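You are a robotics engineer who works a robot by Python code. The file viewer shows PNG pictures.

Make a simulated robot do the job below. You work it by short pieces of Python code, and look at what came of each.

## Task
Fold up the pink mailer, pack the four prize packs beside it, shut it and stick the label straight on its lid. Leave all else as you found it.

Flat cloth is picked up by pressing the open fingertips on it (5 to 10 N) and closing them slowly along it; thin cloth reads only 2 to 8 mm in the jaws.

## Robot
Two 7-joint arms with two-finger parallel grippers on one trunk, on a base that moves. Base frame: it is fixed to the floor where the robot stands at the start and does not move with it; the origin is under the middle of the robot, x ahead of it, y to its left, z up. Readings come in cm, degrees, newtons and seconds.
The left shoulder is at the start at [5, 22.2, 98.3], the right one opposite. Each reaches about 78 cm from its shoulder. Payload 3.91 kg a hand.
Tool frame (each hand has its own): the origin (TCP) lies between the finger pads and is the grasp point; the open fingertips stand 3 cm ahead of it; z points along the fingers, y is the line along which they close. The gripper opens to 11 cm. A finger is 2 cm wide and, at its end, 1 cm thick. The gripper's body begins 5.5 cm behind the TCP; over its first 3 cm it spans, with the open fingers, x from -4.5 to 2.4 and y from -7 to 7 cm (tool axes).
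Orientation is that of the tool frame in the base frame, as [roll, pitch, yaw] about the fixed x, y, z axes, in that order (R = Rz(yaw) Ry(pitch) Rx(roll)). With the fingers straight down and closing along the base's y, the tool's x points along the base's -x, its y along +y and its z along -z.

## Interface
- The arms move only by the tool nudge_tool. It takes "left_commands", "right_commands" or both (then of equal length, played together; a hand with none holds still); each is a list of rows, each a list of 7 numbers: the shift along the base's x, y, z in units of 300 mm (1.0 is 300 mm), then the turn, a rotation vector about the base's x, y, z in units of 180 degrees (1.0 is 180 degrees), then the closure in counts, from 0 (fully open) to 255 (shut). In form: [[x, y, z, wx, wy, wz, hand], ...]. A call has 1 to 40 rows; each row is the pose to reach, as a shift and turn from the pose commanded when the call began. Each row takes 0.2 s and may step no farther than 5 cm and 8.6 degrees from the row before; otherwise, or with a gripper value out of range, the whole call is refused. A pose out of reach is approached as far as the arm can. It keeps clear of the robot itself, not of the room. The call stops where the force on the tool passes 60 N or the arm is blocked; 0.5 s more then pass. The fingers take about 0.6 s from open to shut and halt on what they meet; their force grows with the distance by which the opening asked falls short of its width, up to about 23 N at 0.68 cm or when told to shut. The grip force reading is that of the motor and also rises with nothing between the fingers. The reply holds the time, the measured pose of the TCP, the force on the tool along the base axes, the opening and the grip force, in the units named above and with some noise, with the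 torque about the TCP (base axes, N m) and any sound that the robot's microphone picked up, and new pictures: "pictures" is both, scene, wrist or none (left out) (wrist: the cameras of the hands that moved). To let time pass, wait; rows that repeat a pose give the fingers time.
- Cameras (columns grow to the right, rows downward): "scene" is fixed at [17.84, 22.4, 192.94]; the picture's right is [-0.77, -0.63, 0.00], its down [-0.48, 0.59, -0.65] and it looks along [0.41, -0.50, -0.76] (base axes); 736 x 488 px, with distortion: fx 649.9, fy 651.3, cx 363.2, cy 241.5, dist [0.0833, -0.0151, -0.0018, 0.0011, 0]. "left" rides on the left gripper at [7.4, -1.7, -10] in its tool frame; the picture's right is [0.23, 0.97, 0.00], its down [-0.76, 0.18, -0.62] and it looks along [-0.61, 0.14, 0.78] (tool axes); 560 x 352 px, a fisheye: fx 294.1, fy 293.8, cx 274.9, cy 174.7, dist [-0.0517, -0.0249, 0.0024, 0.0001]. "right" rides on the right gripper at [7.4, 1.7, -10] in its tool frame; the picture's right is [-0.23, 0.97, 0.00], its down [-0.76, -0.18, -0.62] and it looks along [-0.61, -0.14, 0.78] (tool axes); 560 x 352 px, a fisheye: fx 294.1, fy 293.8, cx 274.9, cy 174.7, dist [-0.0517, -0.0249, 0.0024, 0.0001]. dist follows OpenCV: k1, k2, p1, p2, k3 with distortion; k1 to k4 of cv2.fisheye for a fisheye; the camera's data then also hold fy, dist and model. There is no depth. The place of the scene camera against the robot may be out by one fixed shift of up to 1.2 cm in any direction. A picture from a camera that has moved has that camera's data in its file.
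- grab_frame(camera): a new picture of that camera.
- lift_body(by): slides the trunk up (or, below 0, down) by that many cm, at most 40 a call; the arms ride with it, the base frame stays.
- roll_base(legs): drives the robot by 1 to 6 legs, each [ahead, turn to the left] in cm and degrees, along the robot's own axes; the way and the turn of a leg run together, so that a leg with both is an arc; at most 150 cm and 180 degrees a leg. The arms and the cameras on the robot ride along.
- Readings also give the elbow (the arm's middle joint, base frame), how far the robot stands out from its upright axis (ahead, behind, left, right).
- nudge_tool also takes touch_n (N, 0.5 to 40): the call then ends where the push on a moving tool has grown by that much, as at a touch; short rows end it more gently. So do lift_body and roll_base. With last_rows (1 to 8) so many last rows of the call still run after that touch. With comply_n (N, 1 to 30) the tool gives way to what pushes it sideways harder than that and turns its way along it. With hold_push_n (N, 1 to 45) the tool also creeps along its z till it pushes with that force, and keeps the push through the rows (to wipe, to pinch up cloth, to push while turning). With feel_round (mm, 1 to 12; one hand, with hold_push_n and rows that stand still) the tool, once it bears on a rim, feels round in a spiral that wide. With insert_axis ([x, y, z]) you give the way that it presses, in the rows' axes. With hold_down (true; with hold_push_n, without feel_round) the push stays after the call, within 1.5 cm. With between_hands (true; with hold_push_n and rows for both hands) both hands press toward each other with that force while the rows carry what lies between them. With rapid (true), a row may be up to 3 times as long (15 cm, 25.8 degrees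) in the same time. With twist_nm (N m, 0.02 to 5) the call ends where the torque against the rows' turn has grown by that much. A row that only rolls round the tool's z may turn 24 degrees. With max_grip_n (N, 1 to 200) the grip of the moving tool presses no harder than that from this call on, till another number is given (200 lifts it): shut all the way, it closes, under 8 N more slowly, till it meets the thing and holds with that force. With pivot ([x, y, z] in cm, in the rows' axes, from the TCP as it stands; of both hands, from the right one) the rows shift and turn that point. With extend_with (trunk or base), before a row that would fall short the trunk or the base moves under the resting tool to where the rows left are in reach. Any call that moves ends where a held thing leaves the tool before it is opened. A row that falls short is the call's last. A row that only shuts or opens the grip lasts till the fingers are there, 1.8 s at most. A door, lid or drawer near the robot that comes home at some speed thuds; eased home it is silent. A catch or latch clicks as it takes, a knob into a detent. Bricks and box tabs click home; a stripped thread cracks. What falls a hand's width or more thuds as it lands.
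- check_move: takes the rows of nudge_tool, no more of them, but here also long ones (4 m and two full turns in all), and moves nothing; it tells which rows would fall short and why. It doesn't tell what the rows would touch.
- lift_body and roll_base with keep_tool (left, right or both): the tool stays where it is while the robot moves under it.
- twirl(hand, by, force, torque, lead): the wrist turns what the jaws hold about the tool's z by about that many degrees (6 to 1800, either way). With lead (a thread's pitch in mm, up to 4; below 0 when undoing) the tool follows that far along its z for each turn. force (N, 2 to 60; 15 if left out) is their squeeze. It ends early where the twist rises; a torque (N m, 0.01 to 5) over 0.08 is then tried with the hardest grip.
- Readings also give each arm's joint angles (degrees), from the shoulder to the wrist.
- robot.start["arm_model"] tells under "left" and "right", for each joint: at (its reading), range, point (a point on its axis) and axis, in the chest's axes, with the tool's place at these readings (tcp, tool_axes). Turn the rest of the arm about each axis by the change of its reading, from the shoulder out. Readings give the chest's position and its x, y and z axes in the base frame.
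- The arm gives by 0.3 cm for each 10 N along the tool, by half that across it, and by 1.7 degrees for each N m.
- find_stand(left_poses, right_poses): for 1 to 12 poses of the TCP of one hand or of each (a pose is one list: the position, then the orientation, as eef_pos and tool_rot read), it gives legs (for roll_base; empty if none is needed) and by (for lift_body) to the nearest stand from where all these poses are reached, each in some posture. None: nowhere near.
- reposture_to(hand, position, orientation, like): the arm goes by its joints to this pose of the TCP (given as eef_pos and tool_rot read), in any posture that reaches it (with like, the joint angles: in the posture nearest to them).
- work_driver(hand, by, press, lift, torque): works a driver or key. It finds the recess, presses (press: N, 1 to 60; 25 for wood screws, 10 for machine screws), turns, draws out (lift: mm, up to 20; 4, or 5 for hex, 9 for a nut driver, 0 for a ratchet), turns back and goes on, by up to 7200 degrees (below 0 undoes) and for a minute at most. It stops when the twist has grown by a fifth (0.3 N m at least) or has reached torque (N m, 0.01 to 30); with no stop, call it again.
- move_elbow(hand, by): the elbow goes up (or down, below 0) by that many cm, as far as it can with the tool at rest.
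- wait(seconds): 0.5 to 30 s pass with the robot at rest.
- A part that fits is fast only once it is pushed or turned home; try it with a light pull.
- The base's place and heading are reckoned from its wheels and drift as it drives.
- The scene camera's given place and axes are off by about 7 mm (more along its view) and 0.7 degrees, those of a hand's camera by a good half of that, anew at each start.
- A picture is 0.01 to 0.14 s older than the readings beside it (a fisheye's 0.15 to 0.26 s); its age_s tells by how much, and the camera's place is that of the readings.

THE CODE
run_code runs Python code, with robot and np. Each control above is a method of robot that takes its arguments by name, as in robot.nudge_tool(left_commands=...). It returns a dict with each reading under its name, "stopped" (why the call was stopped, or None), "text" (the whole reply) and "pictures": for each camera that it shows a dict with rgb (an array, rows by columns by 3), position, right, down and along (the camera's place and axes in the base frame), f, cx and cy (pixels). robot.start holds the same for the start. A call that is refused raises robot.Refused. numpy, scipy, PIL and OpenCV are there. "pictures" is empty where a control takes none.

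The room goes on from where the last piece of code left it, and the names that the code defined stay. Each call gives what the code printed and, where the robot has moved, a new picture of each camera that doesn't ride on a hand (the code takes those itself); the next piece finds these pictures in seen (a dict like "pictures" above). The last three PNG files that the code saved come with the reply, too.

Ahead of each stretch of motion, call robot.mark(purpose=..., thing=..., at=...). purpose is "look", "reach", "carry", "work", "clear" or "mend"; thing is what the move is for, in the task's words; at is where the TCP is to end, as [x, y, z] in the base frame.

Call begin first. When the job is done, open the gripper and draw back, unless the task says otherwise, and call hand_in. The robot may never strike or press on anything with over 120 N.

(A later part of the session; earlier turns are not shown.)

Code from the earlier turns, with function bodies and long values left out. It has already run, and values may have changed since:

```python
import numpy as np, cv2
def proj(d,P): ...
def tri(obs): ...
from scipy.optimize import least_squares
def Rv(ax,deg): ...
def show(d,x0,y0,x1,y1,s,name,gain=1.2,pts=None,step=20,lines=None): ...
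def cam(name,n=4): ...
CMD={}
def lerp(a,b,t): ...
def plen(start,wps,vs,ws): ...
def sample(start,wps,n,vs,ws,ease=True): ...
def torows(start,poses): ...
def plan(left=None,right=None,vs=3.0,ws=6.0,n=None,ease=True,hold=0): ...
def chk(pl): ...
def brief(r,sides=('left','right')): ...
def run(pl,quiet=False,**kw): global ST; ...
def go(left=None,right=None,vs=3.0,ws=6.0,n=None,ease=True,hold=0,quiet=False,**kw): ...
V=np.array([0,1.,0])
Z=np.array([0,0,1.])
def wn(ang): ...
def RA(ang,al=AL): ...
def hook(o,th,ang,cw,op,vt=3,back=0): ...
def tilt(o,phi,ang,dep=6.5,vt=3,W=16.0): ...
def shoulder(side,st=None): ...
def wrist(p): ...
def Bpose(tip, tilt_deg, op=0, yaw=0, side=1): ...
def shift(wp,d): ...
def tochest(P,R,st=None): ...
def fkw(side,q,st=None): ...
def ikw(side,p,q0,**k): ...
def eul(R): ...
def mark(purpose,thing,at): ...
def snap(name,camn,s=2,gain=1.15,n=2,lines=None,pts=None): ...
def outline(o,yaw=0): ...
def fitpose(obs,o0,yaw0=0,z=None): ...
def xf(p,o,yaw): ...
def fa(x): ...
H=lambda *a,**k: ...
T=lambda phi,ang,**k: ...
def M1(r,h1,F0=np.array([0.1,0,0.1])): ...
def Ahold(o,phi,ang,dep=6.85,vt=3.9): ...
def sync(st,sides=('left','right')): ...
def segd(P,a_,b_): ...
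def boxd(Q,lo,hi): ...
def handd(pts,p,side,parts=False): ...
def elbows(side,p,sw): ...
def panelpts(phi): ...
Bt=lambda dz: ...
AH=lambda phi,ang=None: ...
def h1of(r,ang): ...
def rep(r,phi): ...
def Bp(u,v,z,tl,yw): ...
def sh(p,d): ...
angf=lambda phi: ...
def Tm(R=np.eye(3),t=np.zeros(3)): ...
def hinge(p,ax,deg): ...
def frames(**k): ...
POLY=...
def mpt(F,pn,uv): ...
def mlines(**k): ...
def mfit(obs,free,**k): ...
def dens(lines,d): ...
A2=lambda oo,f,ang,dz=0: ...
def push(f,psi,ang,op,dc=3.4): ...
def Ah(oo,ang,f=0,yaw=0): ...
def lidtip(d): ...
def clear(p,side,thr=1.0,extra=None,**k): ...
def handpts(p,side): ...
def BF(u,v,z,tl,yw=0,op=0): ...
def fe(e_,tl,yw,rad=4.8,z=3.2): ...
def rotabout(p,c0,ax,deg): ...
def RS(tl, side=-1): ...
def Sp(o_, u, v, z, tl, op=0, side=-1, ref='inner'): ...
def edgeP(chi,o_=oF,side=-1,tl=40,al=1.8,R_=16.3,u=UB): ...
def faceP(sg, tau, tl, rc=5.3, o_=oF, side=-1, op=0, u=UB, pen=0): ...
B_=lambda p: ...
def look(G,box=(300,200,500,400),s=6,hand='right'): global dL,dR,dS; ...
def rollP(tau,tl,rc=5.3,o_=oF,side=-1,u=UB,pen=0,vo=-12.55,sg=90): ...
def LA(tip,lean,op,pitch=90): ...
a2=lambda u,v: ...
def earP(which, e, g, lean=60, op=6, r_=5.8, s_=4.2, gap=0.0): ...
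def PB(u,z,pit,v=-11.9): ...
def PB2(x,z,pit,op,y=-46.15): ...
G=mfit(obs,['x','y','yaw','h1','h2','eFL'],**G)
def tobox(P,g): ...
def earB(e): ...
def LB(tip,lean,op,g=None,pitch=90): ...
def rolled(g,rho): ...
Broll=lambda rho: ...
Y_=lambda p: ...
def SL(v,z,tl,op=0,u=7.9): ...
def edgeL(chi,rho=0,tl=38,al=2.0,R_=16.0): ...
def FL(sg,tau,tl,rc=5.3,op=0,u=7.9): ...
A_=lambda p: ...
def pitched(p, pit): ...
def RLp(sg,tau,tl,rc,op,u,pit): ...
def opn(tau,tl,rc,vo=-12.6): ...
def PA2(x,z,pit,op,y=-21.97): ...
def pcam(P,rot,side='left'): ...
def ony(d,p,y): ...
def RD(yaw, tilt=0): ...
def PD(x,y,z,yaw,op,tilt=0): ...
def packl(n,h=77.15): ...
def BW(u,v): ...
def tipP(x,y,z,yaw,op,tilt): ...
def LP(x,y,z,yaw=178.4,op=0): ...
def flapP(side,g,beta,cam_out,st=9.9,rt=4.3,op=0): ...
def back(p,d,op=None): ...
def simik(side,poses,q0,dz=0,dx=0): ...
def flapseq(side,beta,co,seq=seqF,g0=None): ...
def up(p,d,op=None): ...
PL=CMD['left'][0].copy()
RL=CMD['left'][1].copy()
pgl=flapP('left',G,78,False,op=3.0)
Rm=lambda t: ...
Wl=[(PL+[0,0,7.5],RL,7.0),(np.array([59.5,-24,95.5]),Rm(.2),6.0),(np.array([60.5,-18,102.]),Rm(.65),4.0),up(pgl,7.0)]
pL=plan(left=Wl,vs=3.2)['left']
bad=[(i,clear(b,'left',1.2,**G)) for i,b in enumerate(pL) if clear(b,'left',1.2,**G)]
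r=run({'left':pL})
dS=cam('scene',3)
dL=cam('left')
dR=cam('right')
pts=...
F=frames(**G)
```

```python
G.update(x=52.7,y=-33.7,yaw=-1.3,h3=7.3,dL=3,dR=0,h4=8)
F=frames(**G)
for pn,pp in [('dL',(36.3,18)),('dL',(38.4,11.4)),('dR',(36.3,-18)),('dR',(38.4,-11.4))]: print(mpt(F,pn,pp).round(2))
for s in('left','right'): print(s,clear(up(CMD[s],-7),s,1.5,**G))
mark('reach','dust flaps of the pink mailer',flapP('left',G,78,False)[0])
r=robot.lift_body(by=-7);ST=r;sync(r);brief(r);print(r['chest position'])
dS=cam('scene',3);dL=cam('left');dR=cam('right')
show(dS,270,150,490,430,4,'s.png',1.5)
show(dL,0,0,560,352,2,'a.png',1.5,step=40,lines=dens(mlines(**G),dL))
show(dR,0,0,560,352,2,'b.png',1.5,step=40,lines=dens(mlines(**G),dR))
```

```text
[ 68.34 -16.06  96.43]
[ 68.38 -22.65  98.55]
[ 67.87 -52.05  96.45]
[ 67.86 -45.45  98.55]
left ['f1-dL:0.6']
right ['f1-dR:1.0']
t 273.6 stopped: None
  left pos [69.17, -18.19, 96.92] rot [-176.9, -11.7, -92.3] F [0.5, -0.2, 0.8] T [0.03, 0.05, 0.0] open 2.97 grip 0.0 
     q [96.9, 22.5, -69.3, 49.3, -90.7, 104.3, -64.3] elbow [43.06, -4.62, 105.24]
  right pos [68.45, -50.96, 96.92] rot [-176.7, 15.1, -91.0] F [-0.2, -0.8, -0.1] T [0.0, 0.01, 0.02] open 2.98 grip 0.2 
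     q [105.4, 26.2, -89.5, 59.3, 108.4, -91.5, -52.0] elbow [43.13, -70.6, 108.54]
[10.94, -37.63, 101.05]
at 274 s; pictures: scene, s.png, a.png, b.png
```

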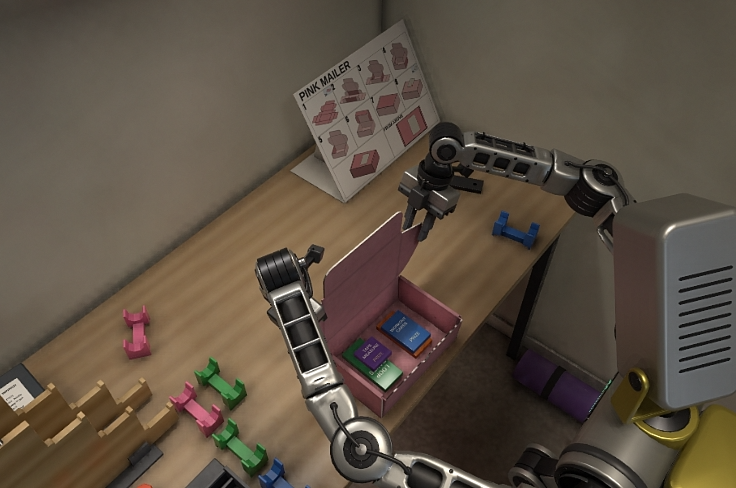

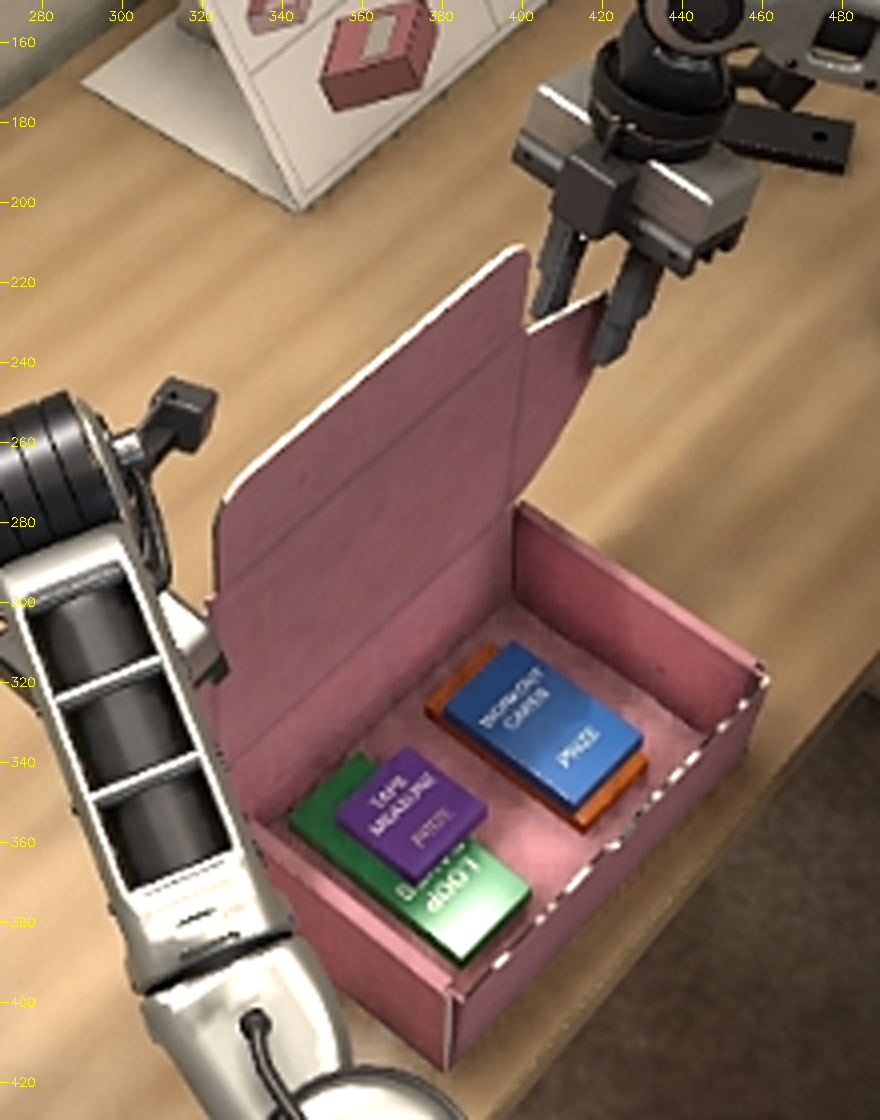

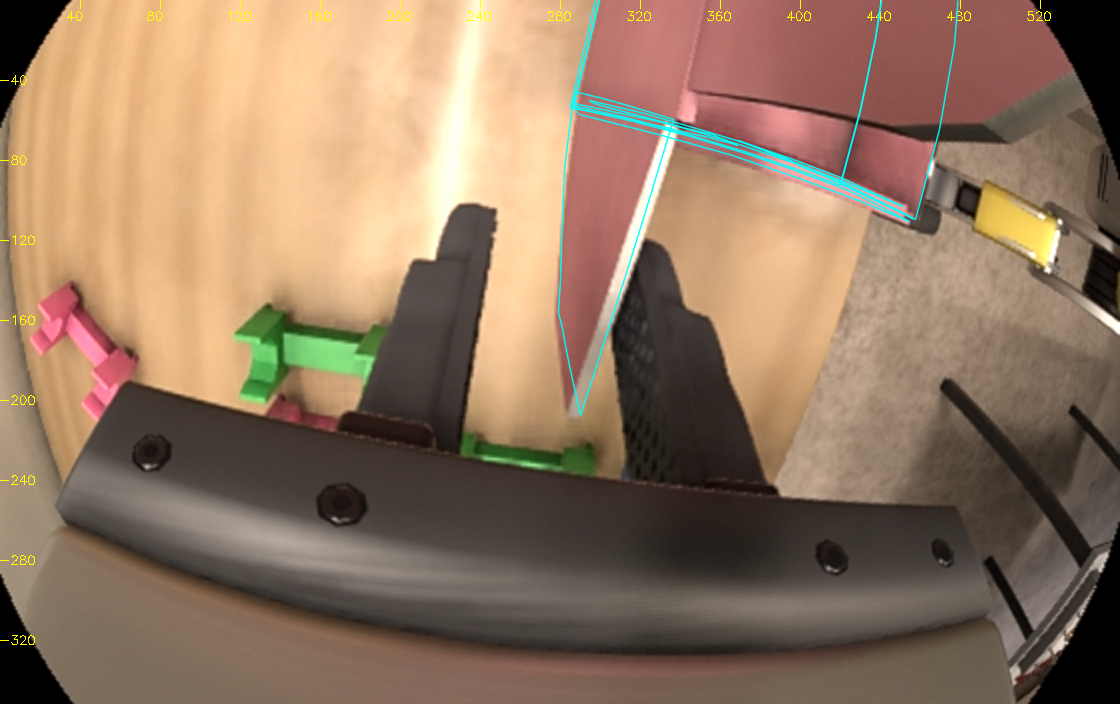

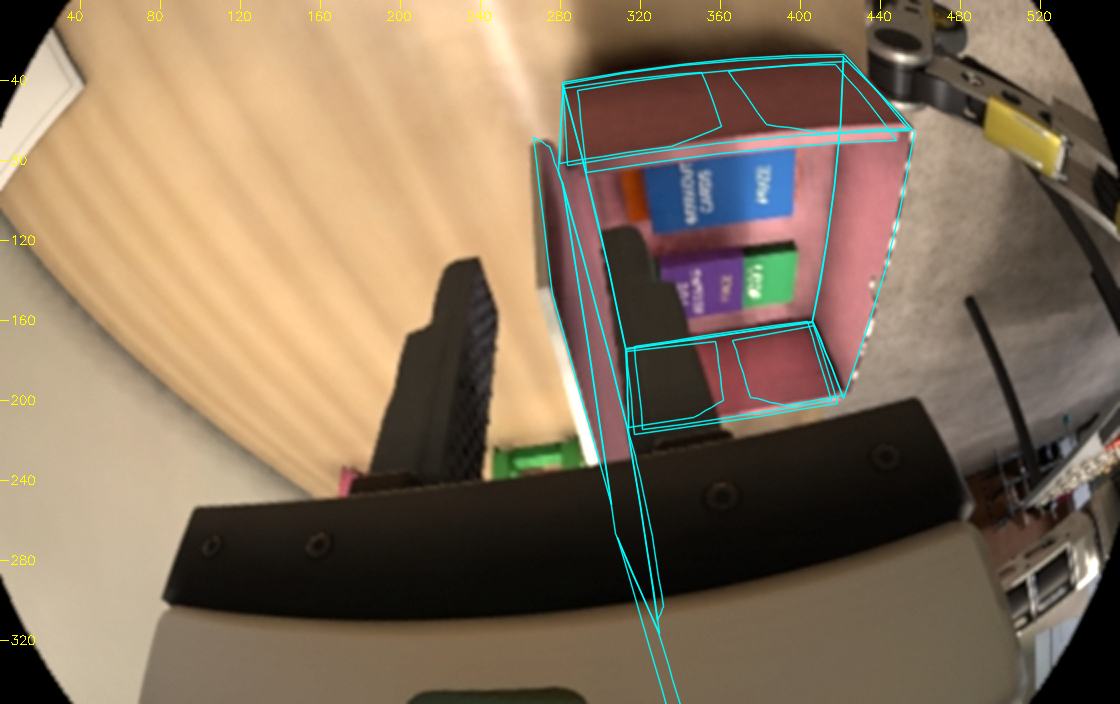

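```python
seqF=[(10,7.3),(25,7.8),(38,8.5),(50,9.3),(63,10.6),(75,12.3),(86,15.5),(95,20),(97,25),(97,30),(97,36),(96,42),(95,48),(94,53),(93,56)]
gl=flapP('left',G,78,False);gr=flapP('right',G,75,True)
WL=[gl]+flapseq('left',78,False,seqF);WR=[gr]+flapseq('right',75,True,seqF)
def dual(WL,WR,vs=1.5,ws=6.0):
    # both hands pass matching waypoints together
    L=[0]
    for i in range(1,len(WL)):
        L.append(L[-1]+max(plen(W[i-1],[W[i]],vs,ws)[-1] for W in(WL,WR)))
    n=int(np.ceil(L[-1]));out={'left':[],'right':[]};us=[]
    for k in range(1,n+1):
        t=k/n;t=t-0.3*np.sin(2*np.pi*t)/(2*np.pi);s=t*L[-1];i=min(np.searchsorted(L,s,side='right')-1,len(L)-2);f=min(1,(s-L[i])/(L[i+1]-L[i]))
        out['left'].append(lerp(WL[i],WL[i+1],f));out['right'].append(lerp(WR[i],WR[i+1],f));us.append(i+f)
    return out,us
plF,us=dual(WL,WR,1.5,5.5);print(len(us))
rr=chk({'left':[gl]+plF['left'],'right':[gr]+plF['right']})
print((gl[0]-CMD['left'][0]).round(2),(gr[0]-CMD['right'][0]).round(2))
for s,W in(('left',WL),('right',WR)):
    for q,e,a_,el in simik(s,W,ST[s+'_joint angles'])[-3:]: print(s,q.round(0),round(e,2),round(a_,1))
```

```text
25
every row is in reach
[-0.68  0.46 -0.04] [-0.44  0.43 -0.06]
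left [  93.   48.  -96.  134. -148.   84.   95.] 0.01 0.0
left [  93.   48. -102.  136. -158.   84.   99.] 0.01 0.0
left [ 110.   42. -124.  137. -161.   80.  115.] 0.04 0.3
right [ 110.   27. -113.  130.   38.  -90.  119.] 0.0 0.0
right [ 109.   24. -118.  132.   30.  -93.  124.] 0.0 0.0
right [ 109.   22. -122.  132.   26.  -95.  127.] 0.0 0.0
at 274 s; pictures: scene
```

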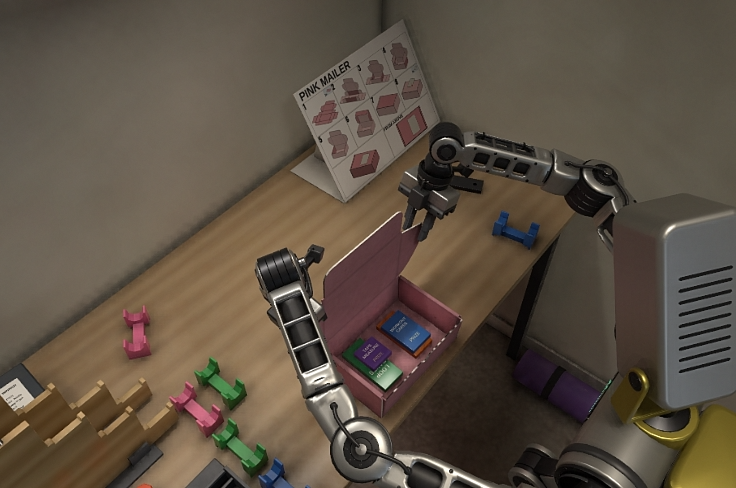

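```python
mark('work','dust flaps of the pink mailer',WL[9][0])
r=run({'left':[(gl[0],gl[1],2.0),gl,gl],'right':[(gr[0],gr[1],2.0),gr,gr]},max_grip_n=14)
if not r['stopped']:
    k=next(i for i,u in enumerate(us) if u>=8.7)
    r=run({s:p[:k+1] for s,p in plF.items()})
    dd,hh=[np.interp(us[k],range(1,len(seqF)+1),np.array(seqF)[:,j]) for j in(0,1)];print(k,dd,hh)
    G.update(dL=dd,dR=dd,h3=hh)
dS=cam('scene',3);dL=cam('left');dR=cam('right')
show(dS,270,170,490,430,4,'s.png',1.5)
show(dL,0,0,560,352,2,'a.png',1.5,step=40,lines=dens(mlines(**G),dL))
show(dR,0,0,560,352,2,'b.png',1.5,step=40,lines=dens(mlines(**G),dR))
```

```text
t 275.4 stopped: None
  left pos [68.5, -17.75, 96.73] rot [-175.6, -12.2, -89.1] F [1.3, 0.0, -0.3] T [-0.04, 0.01, -0.07] open 0.23 grip 14.5 
     q [95.5, 26.6, -68.5, 56.6, -90.6, 102.7, -58.2] elbow [42.53, -2.9, 104.26]
  right pos [67.9, -50.49, 96.8] rot [-175.6, 15.1, -90.3] F [-0.6, 1.1, -0.5] T [-0.01, -0.01, 0.02] open 0.25 grip 13.8 
     q [105.4, 27.4, -89.3, 62.7, 107.7, -90.3, -50.4] elbow [43.0, -71.03, 107.87]
  >> left joints allow a turn about the tool's z of: [110.0, -230.0]
  >> right joints allow a turn about the tool's z of: [230.0, -120.0]
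  err left [ 0.01 -0.02 -0.15] [-0.  -0.   0.1]
  err right [-0.11  0.04 -0.06] [ 0.1  0.  -0.1]
t 279.5 stopped: None
  left pos [60.2, -23.07, 93.97] rot [176.9, -33.9, 6.2] F [-0.7, -4.0, 0.5] T [0.09, 0.01, -0.33] open 0.3 grip 15.2 
     q [88.9, 38.6, -70.6, 111.8, -116.3, 95.6, 71.2] elbow [39.65, 2.23, 100.76]
  right pos [59.3, -44.74, 94.11] rot [176.6, 36.9, 170.6] F [0.3, 4.6, 0.2] T [-0.13, 0.13, 0.28] open 0.28 grip 14.8 
     q [116.9, 28.9, -103.3, 111.7, 74.5, -79.7, 94.1] elbow [40.83, -71.75, 112.51]
  >> left joints allow a turn about the tool's z of: [250.0, -110.0]
  >> right joints allow a turn about the tool's z of: [80.0, -270.0]
  err left [ 0.15 -0.14 -0.13] [ 0.1  0.2 -0.7]
  err right [-0.13  0.04  0.1 ] [0.1 0.2 0.4]
17 97.0 25.292933678131575
at 279 s; pictures: scene, s.png, a.png, b.png
```

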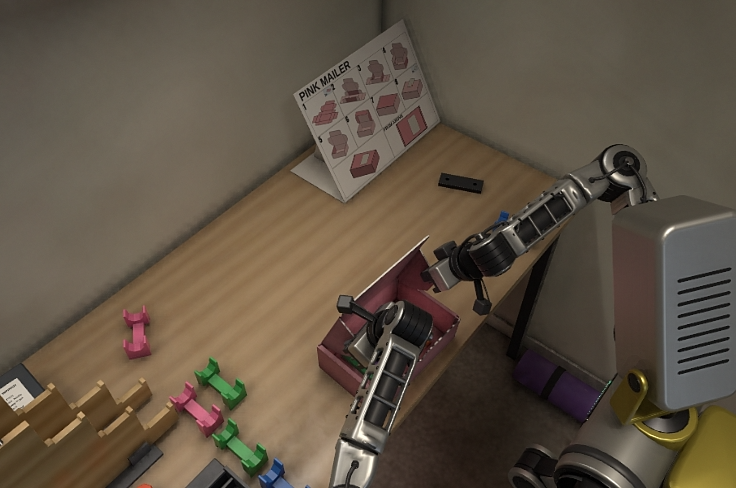

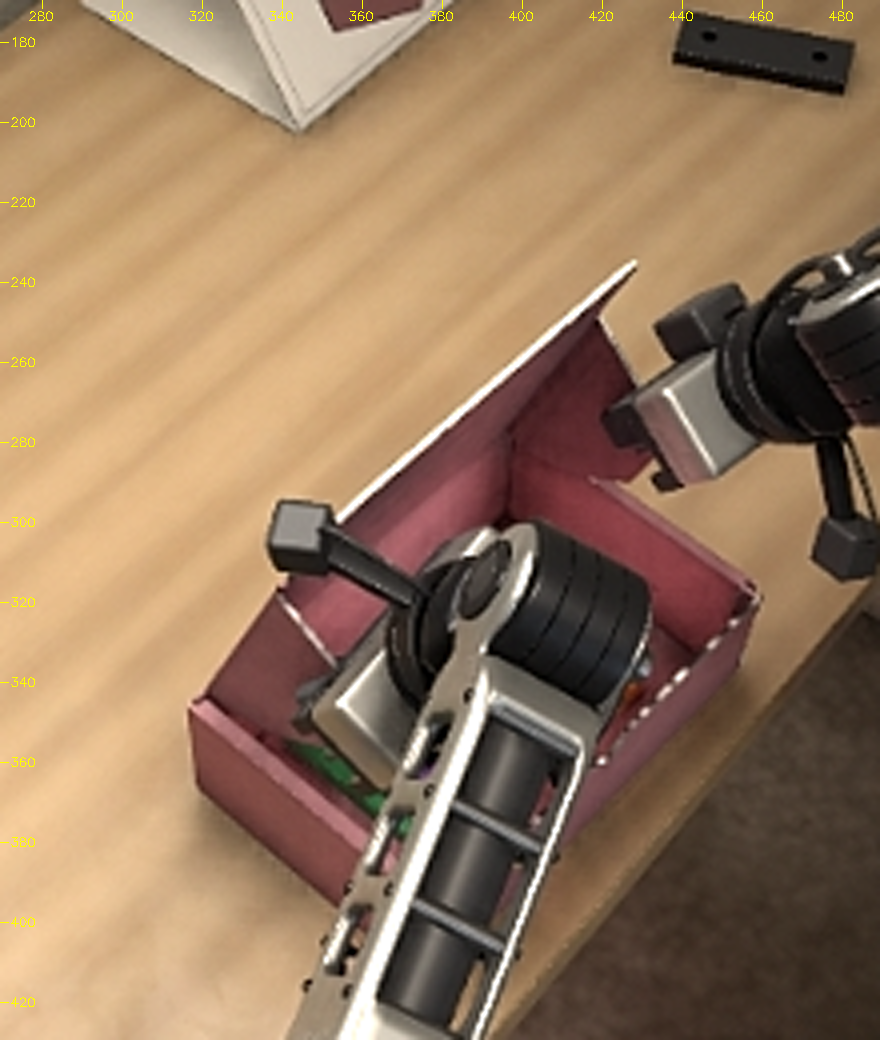

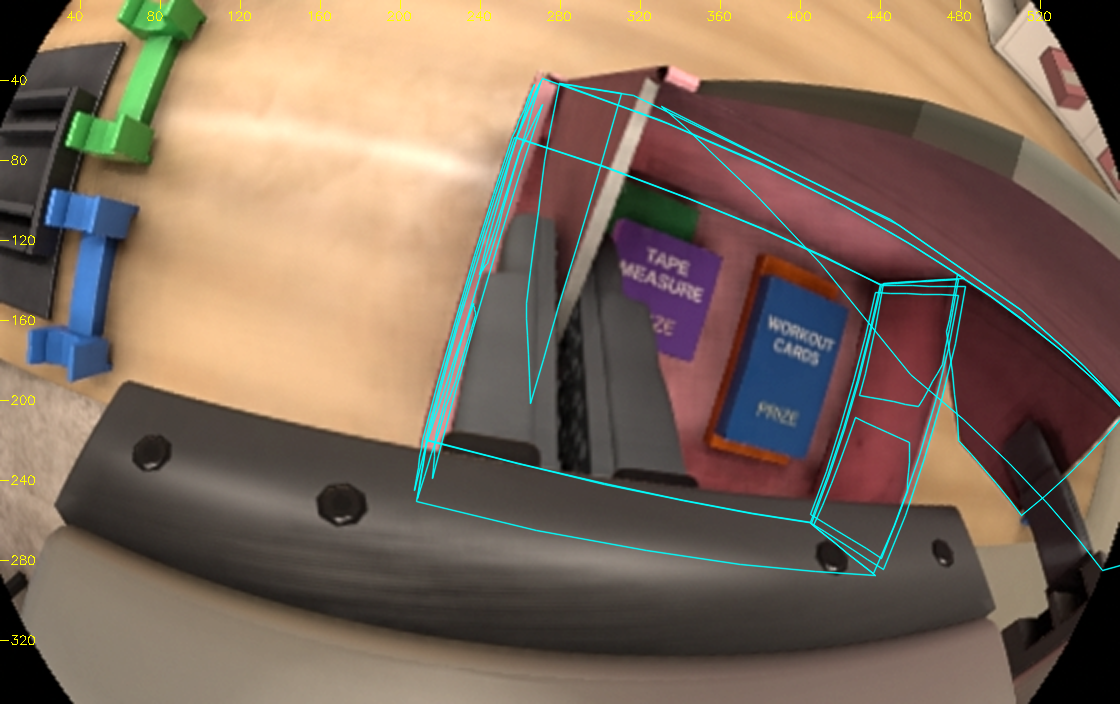

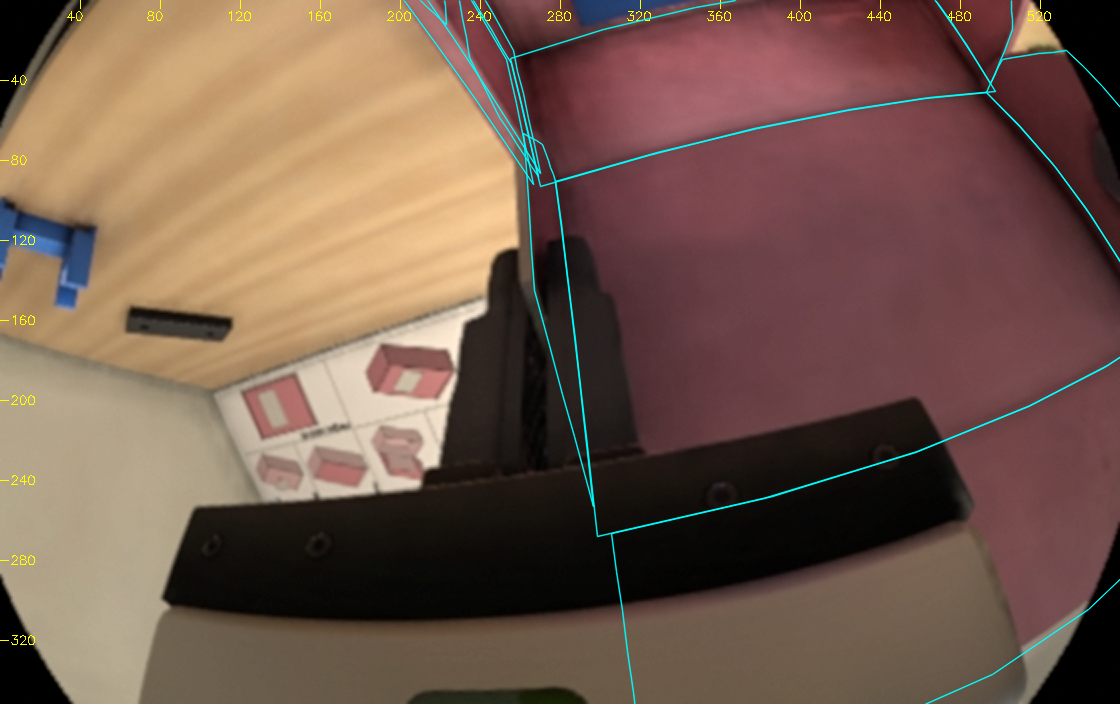

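```python
show(dL,210,20,370,180,6,'a.png',1.6)
show(dR,190,0,320,160,6,'b.png',2.4)
show(dS,290,220,480,420,5,'s.png',1.6,lines=dens(mlines(**G),dS))
```

```text
at 279 s; pictures: a.png, b.png, s.png
```

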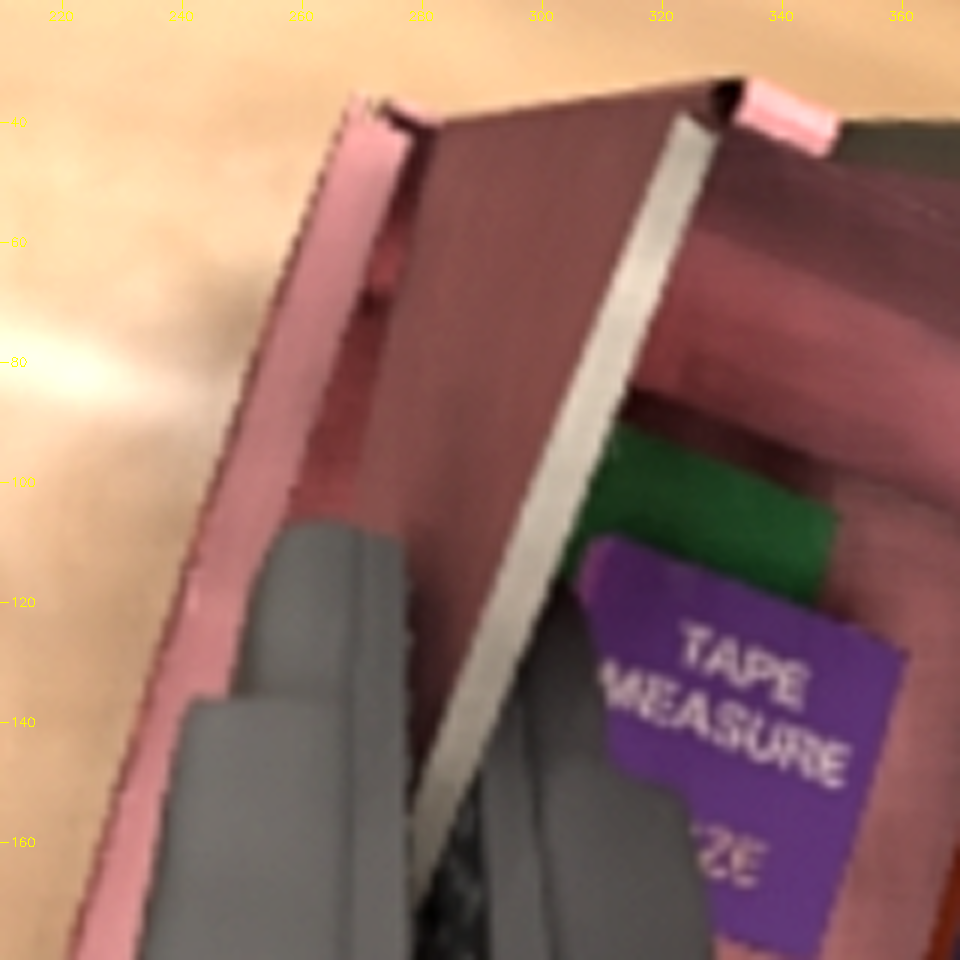

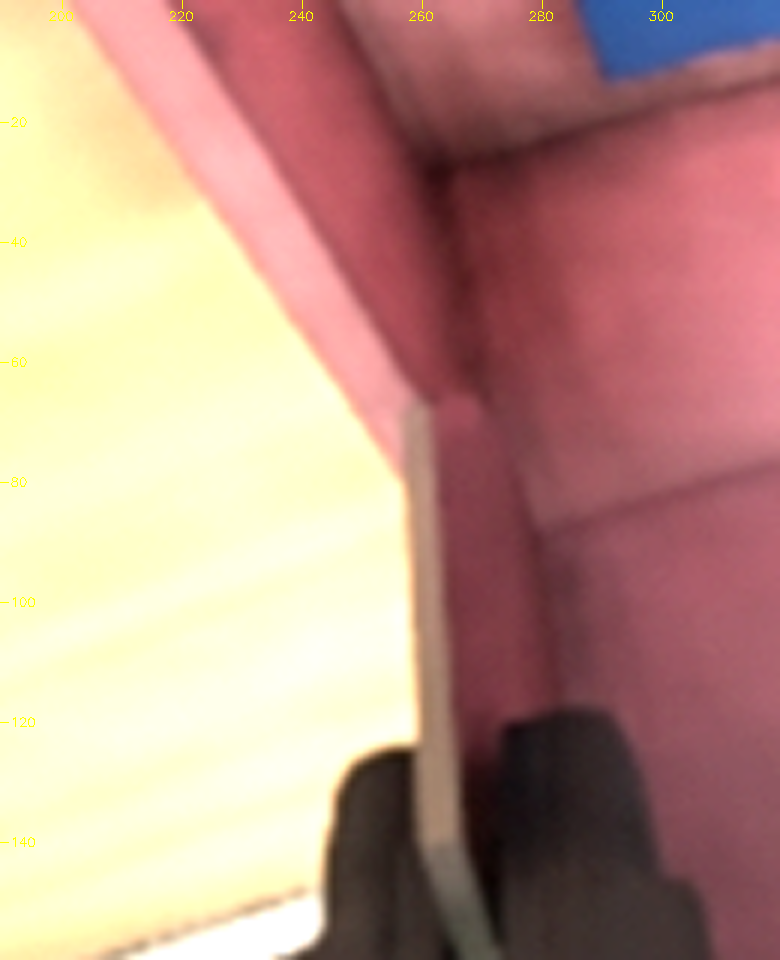

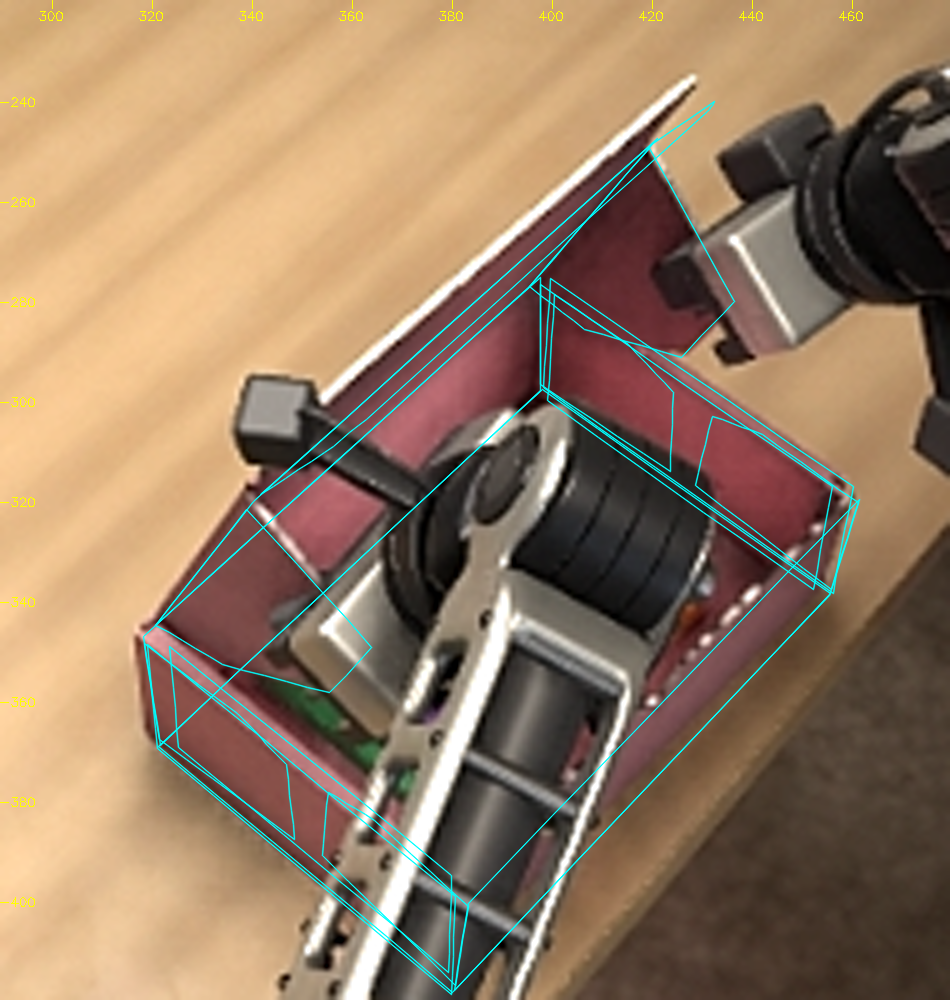

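```python
vb=Rv(Z,G['yaw'])@V
rest={'left':[(p[0]-0.2*vb,p[1],0) for p in plF['left'][k+1:]],'right':[(p[0]+0.2*vb,p[1],0) for p in plF['right'][k+1:]]}
mark('work','lid of the pink mailer',rest['left'][-1][0])
r=run(rest,touch_n=12)
G.update(dL=93,dR=93,h3=56,h4=2)
dS=cam('scene',3);dL=cam('left');dR=cam('right')
show(dS,290,220,500,440,4,'s.png',1.6,lines=dens(mlines(**G),dS))
show(dL,0,0,560,352,2,'a.png',1.6,step=40,lines=dens(mlines(**G),dL))
show(dR,0,0,560,352,2,'b.png',1.6,step=40,lines=dens(mlines(**G),dR))
```

```text
t 282.9 stopped: None
  left pos [56.24, -22.83, 87.81] rot [174.5, -65.0, 5.2] F [0.0, -2.9, -0.1] T [0.16, 0.19, -0.03] open 0.27 grip 14.0 
     q [93.0, 47.1, -105.0, 137.1, -163.9, 84.3, 101.1] elbow [36.76, 5.83, 101.2]
  right pos [55.51, -44.94, 87.72] rot [174.1, 68.1, 171.9] F [0.4, 0.9, 1.3] T [-0.12, 0.07, 0.07] open 0.26 grip 14.4 
     q [110.2, 21.9, -121.9, 132.9, 26.7, -94.6, 127.4] elbow [43.43, -68.78, 109.47]
  >> left joints allow a turn about the tool's z of: [310.0, -70.0]
  >> right joints allow a turn about the tool's z of: [140.0, -330.0]
  err left [-0.01 -0.13 -0.07] [ 0.1 -0.1 -0.3]
  err right [-0.17 -0.1  -0.02] [-0.2 -0.2  0.5]
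at 283 s; pictures: scene, s.png, a.png, b.png
```

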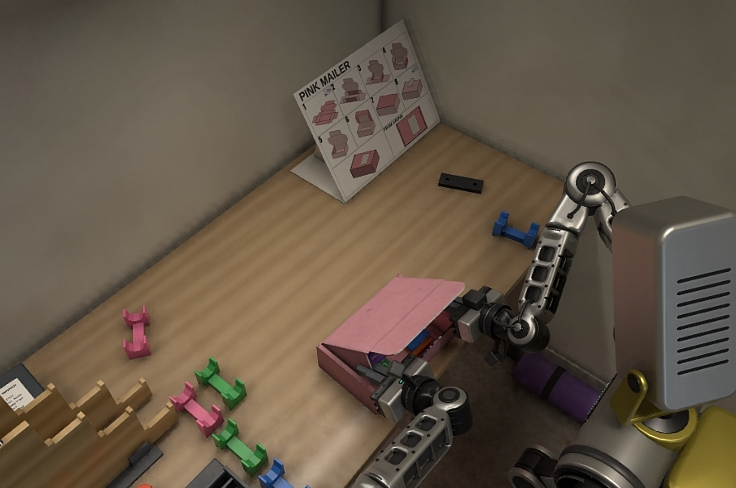

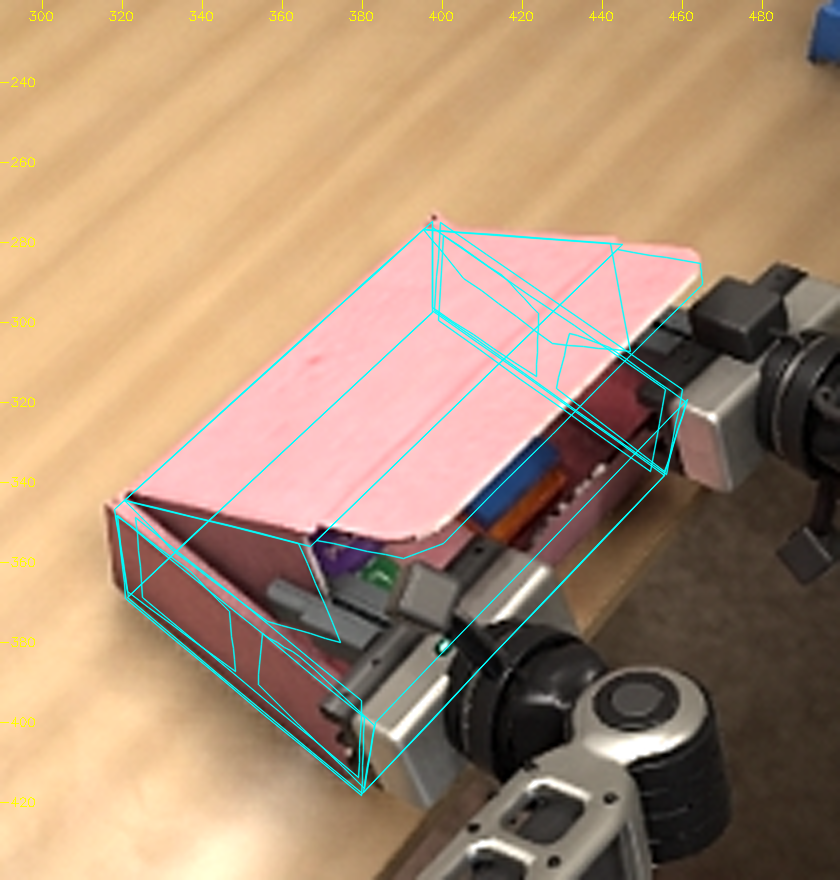

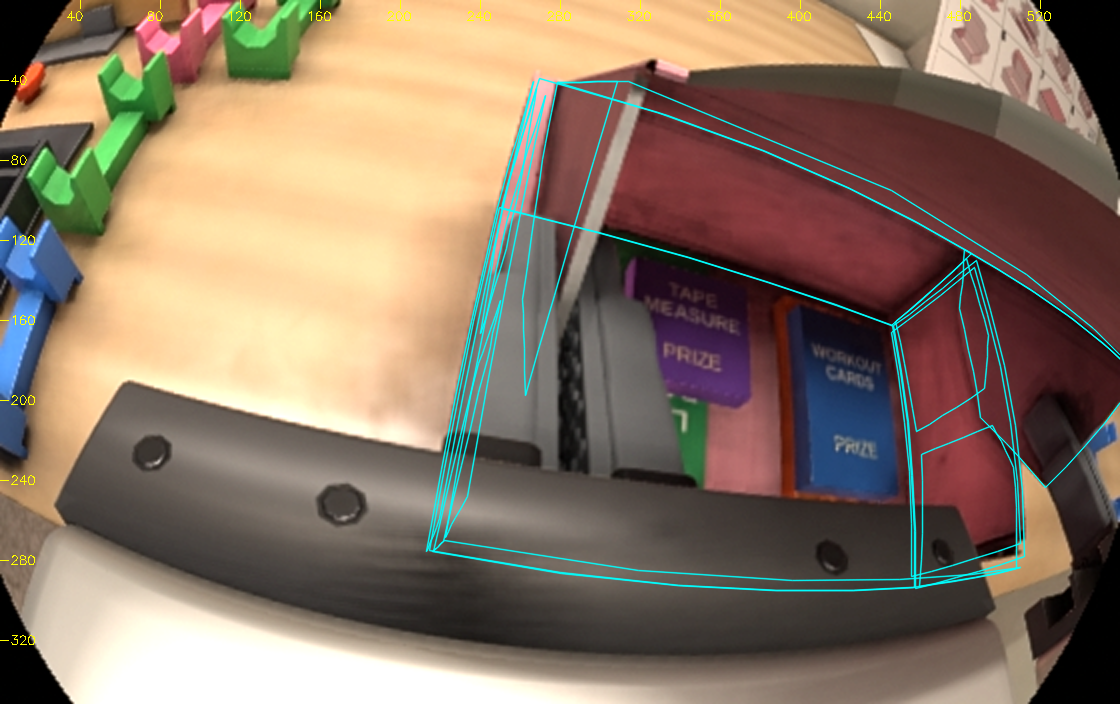

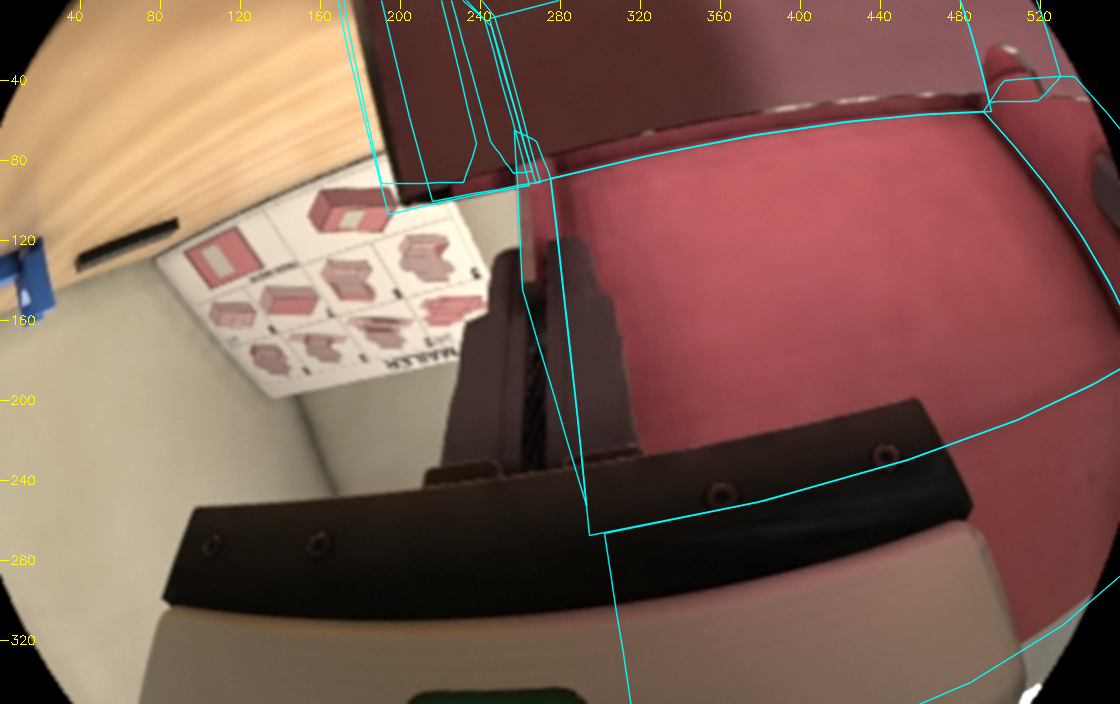

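```python
show(dS,300,260,480,410,6,'s.png',1.15)
show(dL,240,10,560,200,4,'a.png',1.8)
show(dR,160,0,560,200,3,'b.png',2.0)
for dx in (0,-3,-6,-9):
    for s in('left','right'):
        q,e,a_,el=simik(s,[CMD[s]],ST[s+'_joint angles'],0,dx)[0];print(dx,s,q.round(0),round(e,2),round(a_,1))
print(clear(CMD['left'],'left',5,**G));print(clear(CMD['right'],'right',5,**G))
```

```text
0 left [ 104.   44. -115.  137. -161.   82.  109.] 0.02 0.1
0 right [ 111.   22. -123.  133.   27.  -94.  128.] 0.0 0.0
-3 left [  99.   45. -110.  131. -161.   78.  103.] 0.01 0.1
-3 right [ 110.   23. -122.  127.   26.  -89.  124.] 0.0 0.0
-6 left [  97.   44. -107.  124. -160.   74.  100.] 0.0 0.0
-6 right [ 110.   24. -123.  121.   26.  -83.  122.] 0.0 0.0
-9 left [  96.   42. -107.  118. -159.   70.   98.] 0.0 0.0
-9 right [ 109.   23. -123.  115.   26.  -78.  120.] 0.0 0.0
['body-front:3.8', 'f1-front:4.0', 'f-1-front:4.0', 'body-lid:4.7', 'f1-lid:3.3', 'f-1-lid:3.3', 'body-tuck:3.3', 'cam-tuck:2.4', 'arm-tuck:3.6', 'wrist-tuck:4.6', 'f1-tuck:4.2', 'f-1-tuck:4.3', 'body-eFL:4.0', 'f1-eFL:2.3', 'f-1-eFL:2.1', 'f1-eBL:4.7', 'f-1-eBL:4.7', 'body-outL:4.2', 'f1-outL:2.0', 'f-1-outL:1.6', 'body-inL:4.7', 'f1-inL:1.7', 'f-1-inL:1.5', 'f1-dL:0.1', 'f-1-dL:-0.1']
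['body-front:4.3', 'f1-front:3.8', 'f-1-front:3.7', 'body-lid:4.3', 'f1-lid:3.3', 'f-1-lid:3.3', 'body-tuck:1.7', 'f1-tuck:4.4', 'f-1-tuck:4.5', 'body-eFR:4.5', 'f1-eFR:2.4', 'f-1-eFR:2.1', 'f1-eBR:4.7', 'f-1-eBR:4.6', 'body-outR:4.4', 'f1-outR:2.0', 'f-1-outR:1.5', 'body-inR:4.9', 'f1-inR:1.7', 'f-1-inR:1.5', 'f1-dR:0.1', 'f-1-dR:-0.1']
at 283 s; pictures: s.png, a.png, b.png
```

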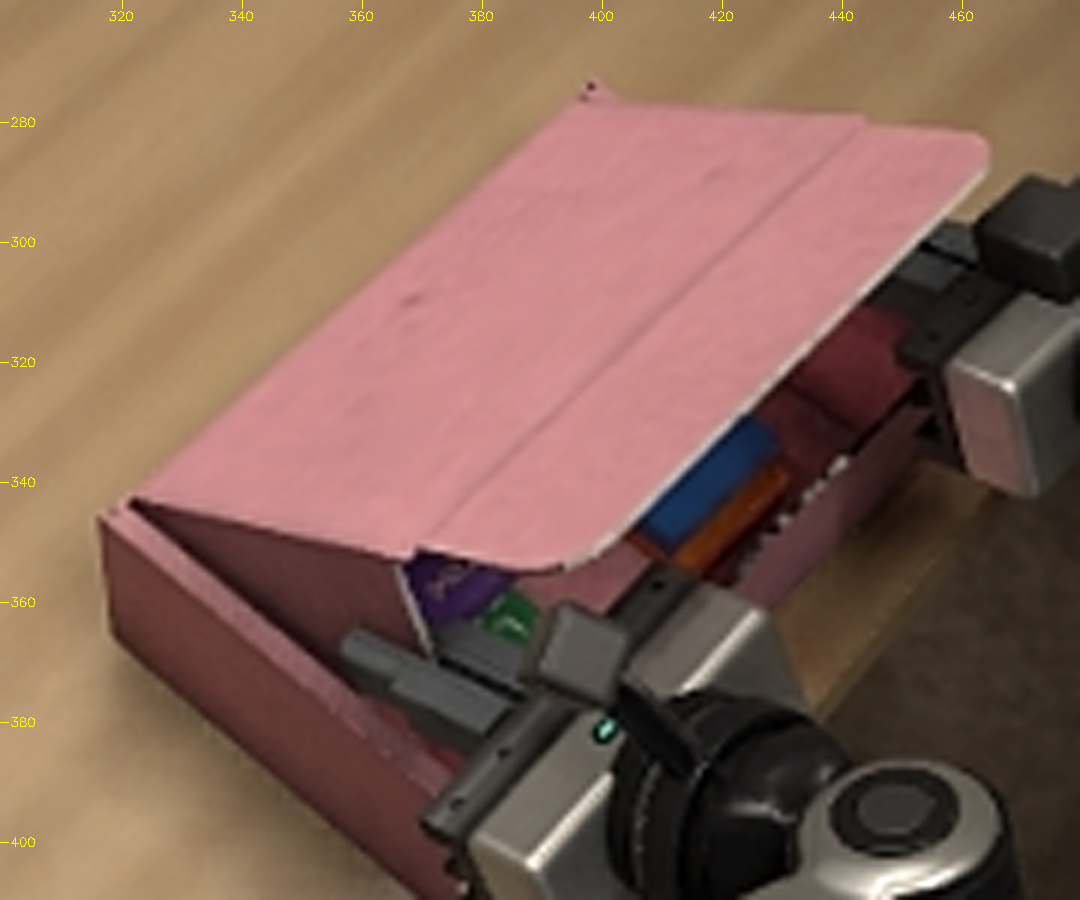

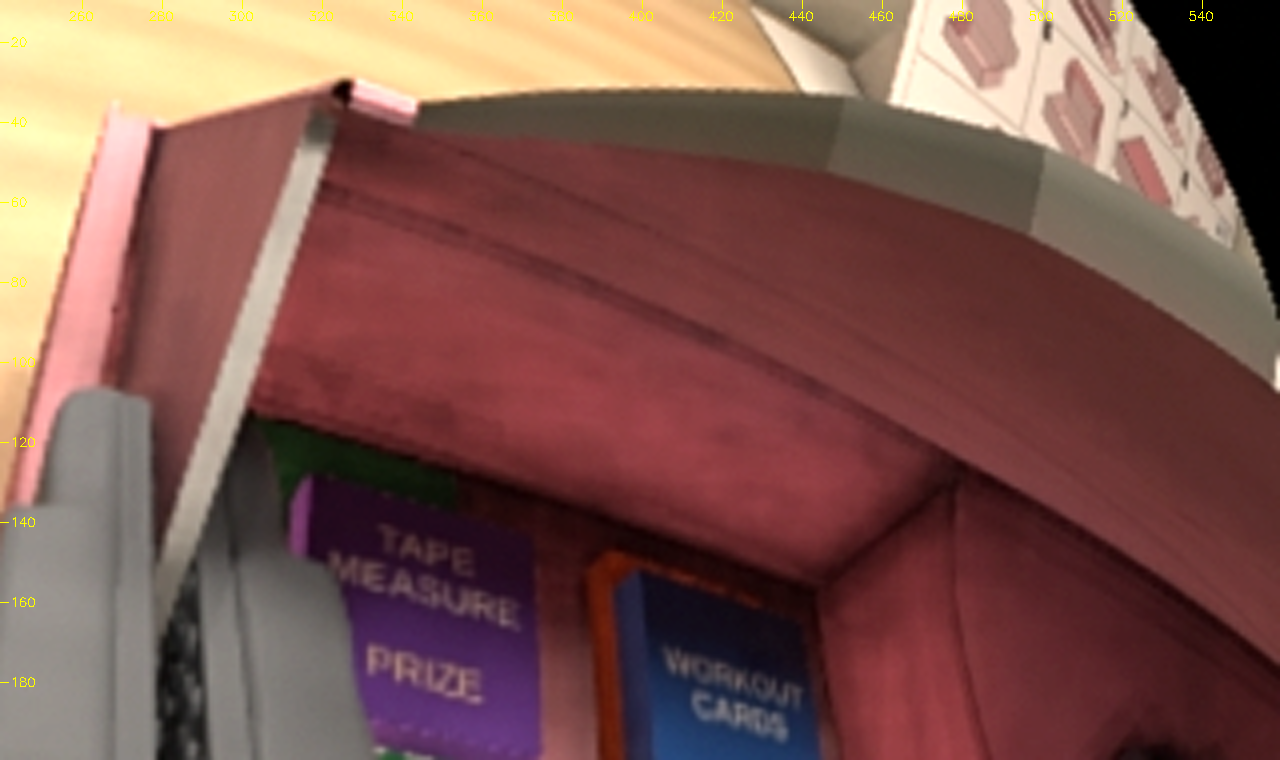

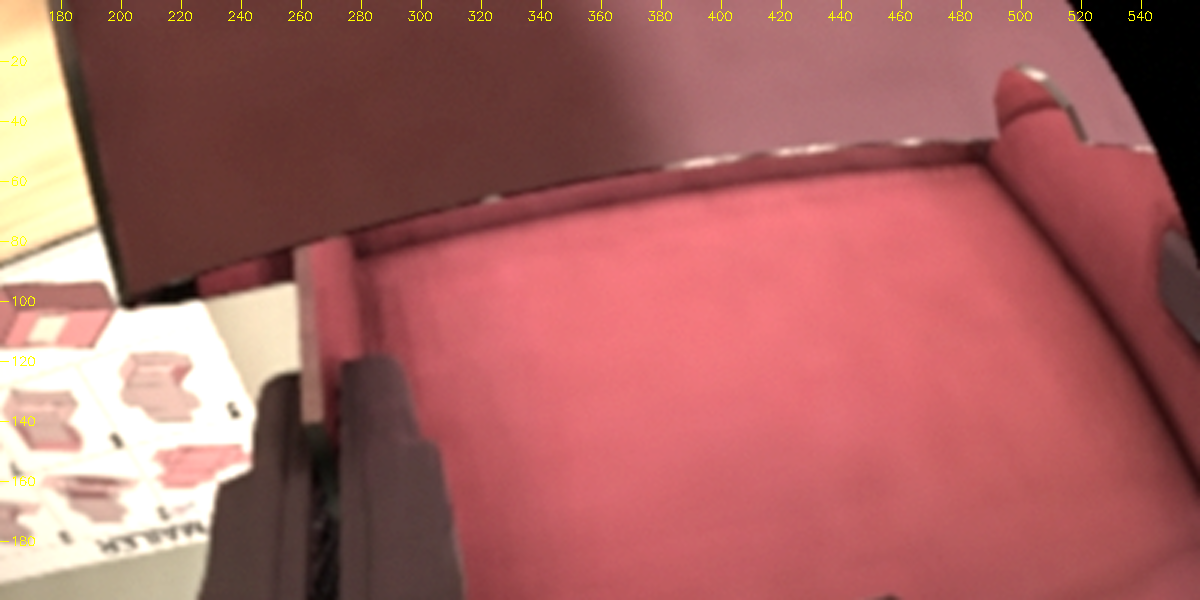

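```python
def mp3(F,pn,a,b,w=0): return (F[pn]@np.array([a,b,w,1]))[:3]
def fit3(obs,free,g0,pri=None):
    def f(x):
        F=frames(**{**g0,**dict(zip(free,x))})
        e=[(proj(d,mp3(F,pn,*p))[0]-np.array(px))*np.linalg.norm(mp3(F,pn,*p)-d['position'])/d['f'] for d,pn,p,px in obs]
        return np.r_[np.concatenate(e),[(xi-g0[n])*(pri or {}).get(n,0) for xi,n in zip(x,free)]]
    s=least_squares(f,[g0[n] for n in free]);g={**g0,**dict(zip(free,map(float,s.x)))}
    print({n:round(g[n],2) for n in free},'res cm',s.fun.round(2).tolist());return g
print(tri([(dL,449,43),(dS,388,354.6)]),tri([(dL,499,57),(dS,399,352)]),tri([(dL,343,38),(dS,369.3,351.3)]))
F=frames(**G);print(mp3(F,'tuck',45,10.7,-.14).round(2),mp3(F,'tuck',46.3,9.3,-.14).round(2),mp3(F,'tuck',39.3,11,-.14).round(2))
obs=[(dL,'tuck',(45,10.7,-.14),(449,43)),(dL,'tuck',(46.3,9.3,-.14),(499,57)),(dL,'tuck',(39.3,11,-.14),(343,38)),
(dS,'tuck',(45,10.7,-.2),(388,354.6)),(dS,'tuck',(46.3,9.3,-.2),(399,352)),(dS,'tuck',(39.3,11,-.28),(369.3,351.3)),
(dS,'lid',(39.3,-11.3,-.28),(443.7,279)),(dS,'tuck',(45,-10.7,-.28),(462,281.6)),(dS,'tuck',(46.3,-9.3,-.2),(464.3,287)),
(dS,'lid',(23.9,11.3,-.28),(321.5,342.5)),(dS,'lid',(23.9,-11.3,-.28),(395,275.5)),
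(dS,'base',(16.1,12.6,-.28),(318.3,365.5)),(dL,'back',(23.9,-11.3,0),(479,126)),(dL,'base',(16.1,-11.4,0),(445,156))]
g1=fit3(obs,['x','y','yaw','h2','h3','h4'],G,{'h2':0.03})
g2=fit3(obs,['x','y','yaw','h2','h3','h4','z','pitch'],G,{'h2':0.03,'pitch':0.03})
```

```text
(array([ 53.46, -23.27,  96.59]), [0.21, 0.21]) (array([ 52.68, -24.23,  97.02]), [0.87, 0.87]) (array([ 57.41, -23.21,  93.6 ]), [0.05, 0.05])
[ 52.56 -22.99  96.74] [ 51.47 -24.37  97.49] [ 57.24 -22.8   93.47]
{'x': 53.58, 'y': -33.76, 'yaw': -2.22, 'h2': 92.08, 'h3': 50.94, 'h4': -2.63} res cm [0.36, -0.15, 1.21, 0.74, -0.3, -0.1, -0.16, 0.05, -0.34, -0.25, -0.44, 0.09, 0.19, 0.11, 0.18, 0.1, -0.18, 0.01, -0.28, -0.29, 0.1, -0.06, -0.22, 0.26, 0.44, -0.12, -0.35, 0.06, 0.0, -0.0, -0.0, 0.15, -0.0, -0.0]
{'x': 53.76, 'y': -33.91, 'yaw': -2.28, 'h2': 89.86, 'h3': 50.04, 'h4': -1.96, 'z': 75.22, 'pitch': -2.71} res cm [0.29, -0.02, 1.13, 0.82, -0.26, 0.02, -0.2, -0.0, -0.38, -0.29, -0.48, 0.02, 0.13, 0.08, 0.12, 0.09, -0.24, 0.01, -0.23, -0.28, 0.12, -0.0, -0.23, 0.21, 0.3, 0.03, -0.47, 0.12, 0.0, -0.0, -0.0, 0.09, -0.0, -0.0, -0.0, -0.08]
at 283 s; pictures: none, as the robot has not moved
```

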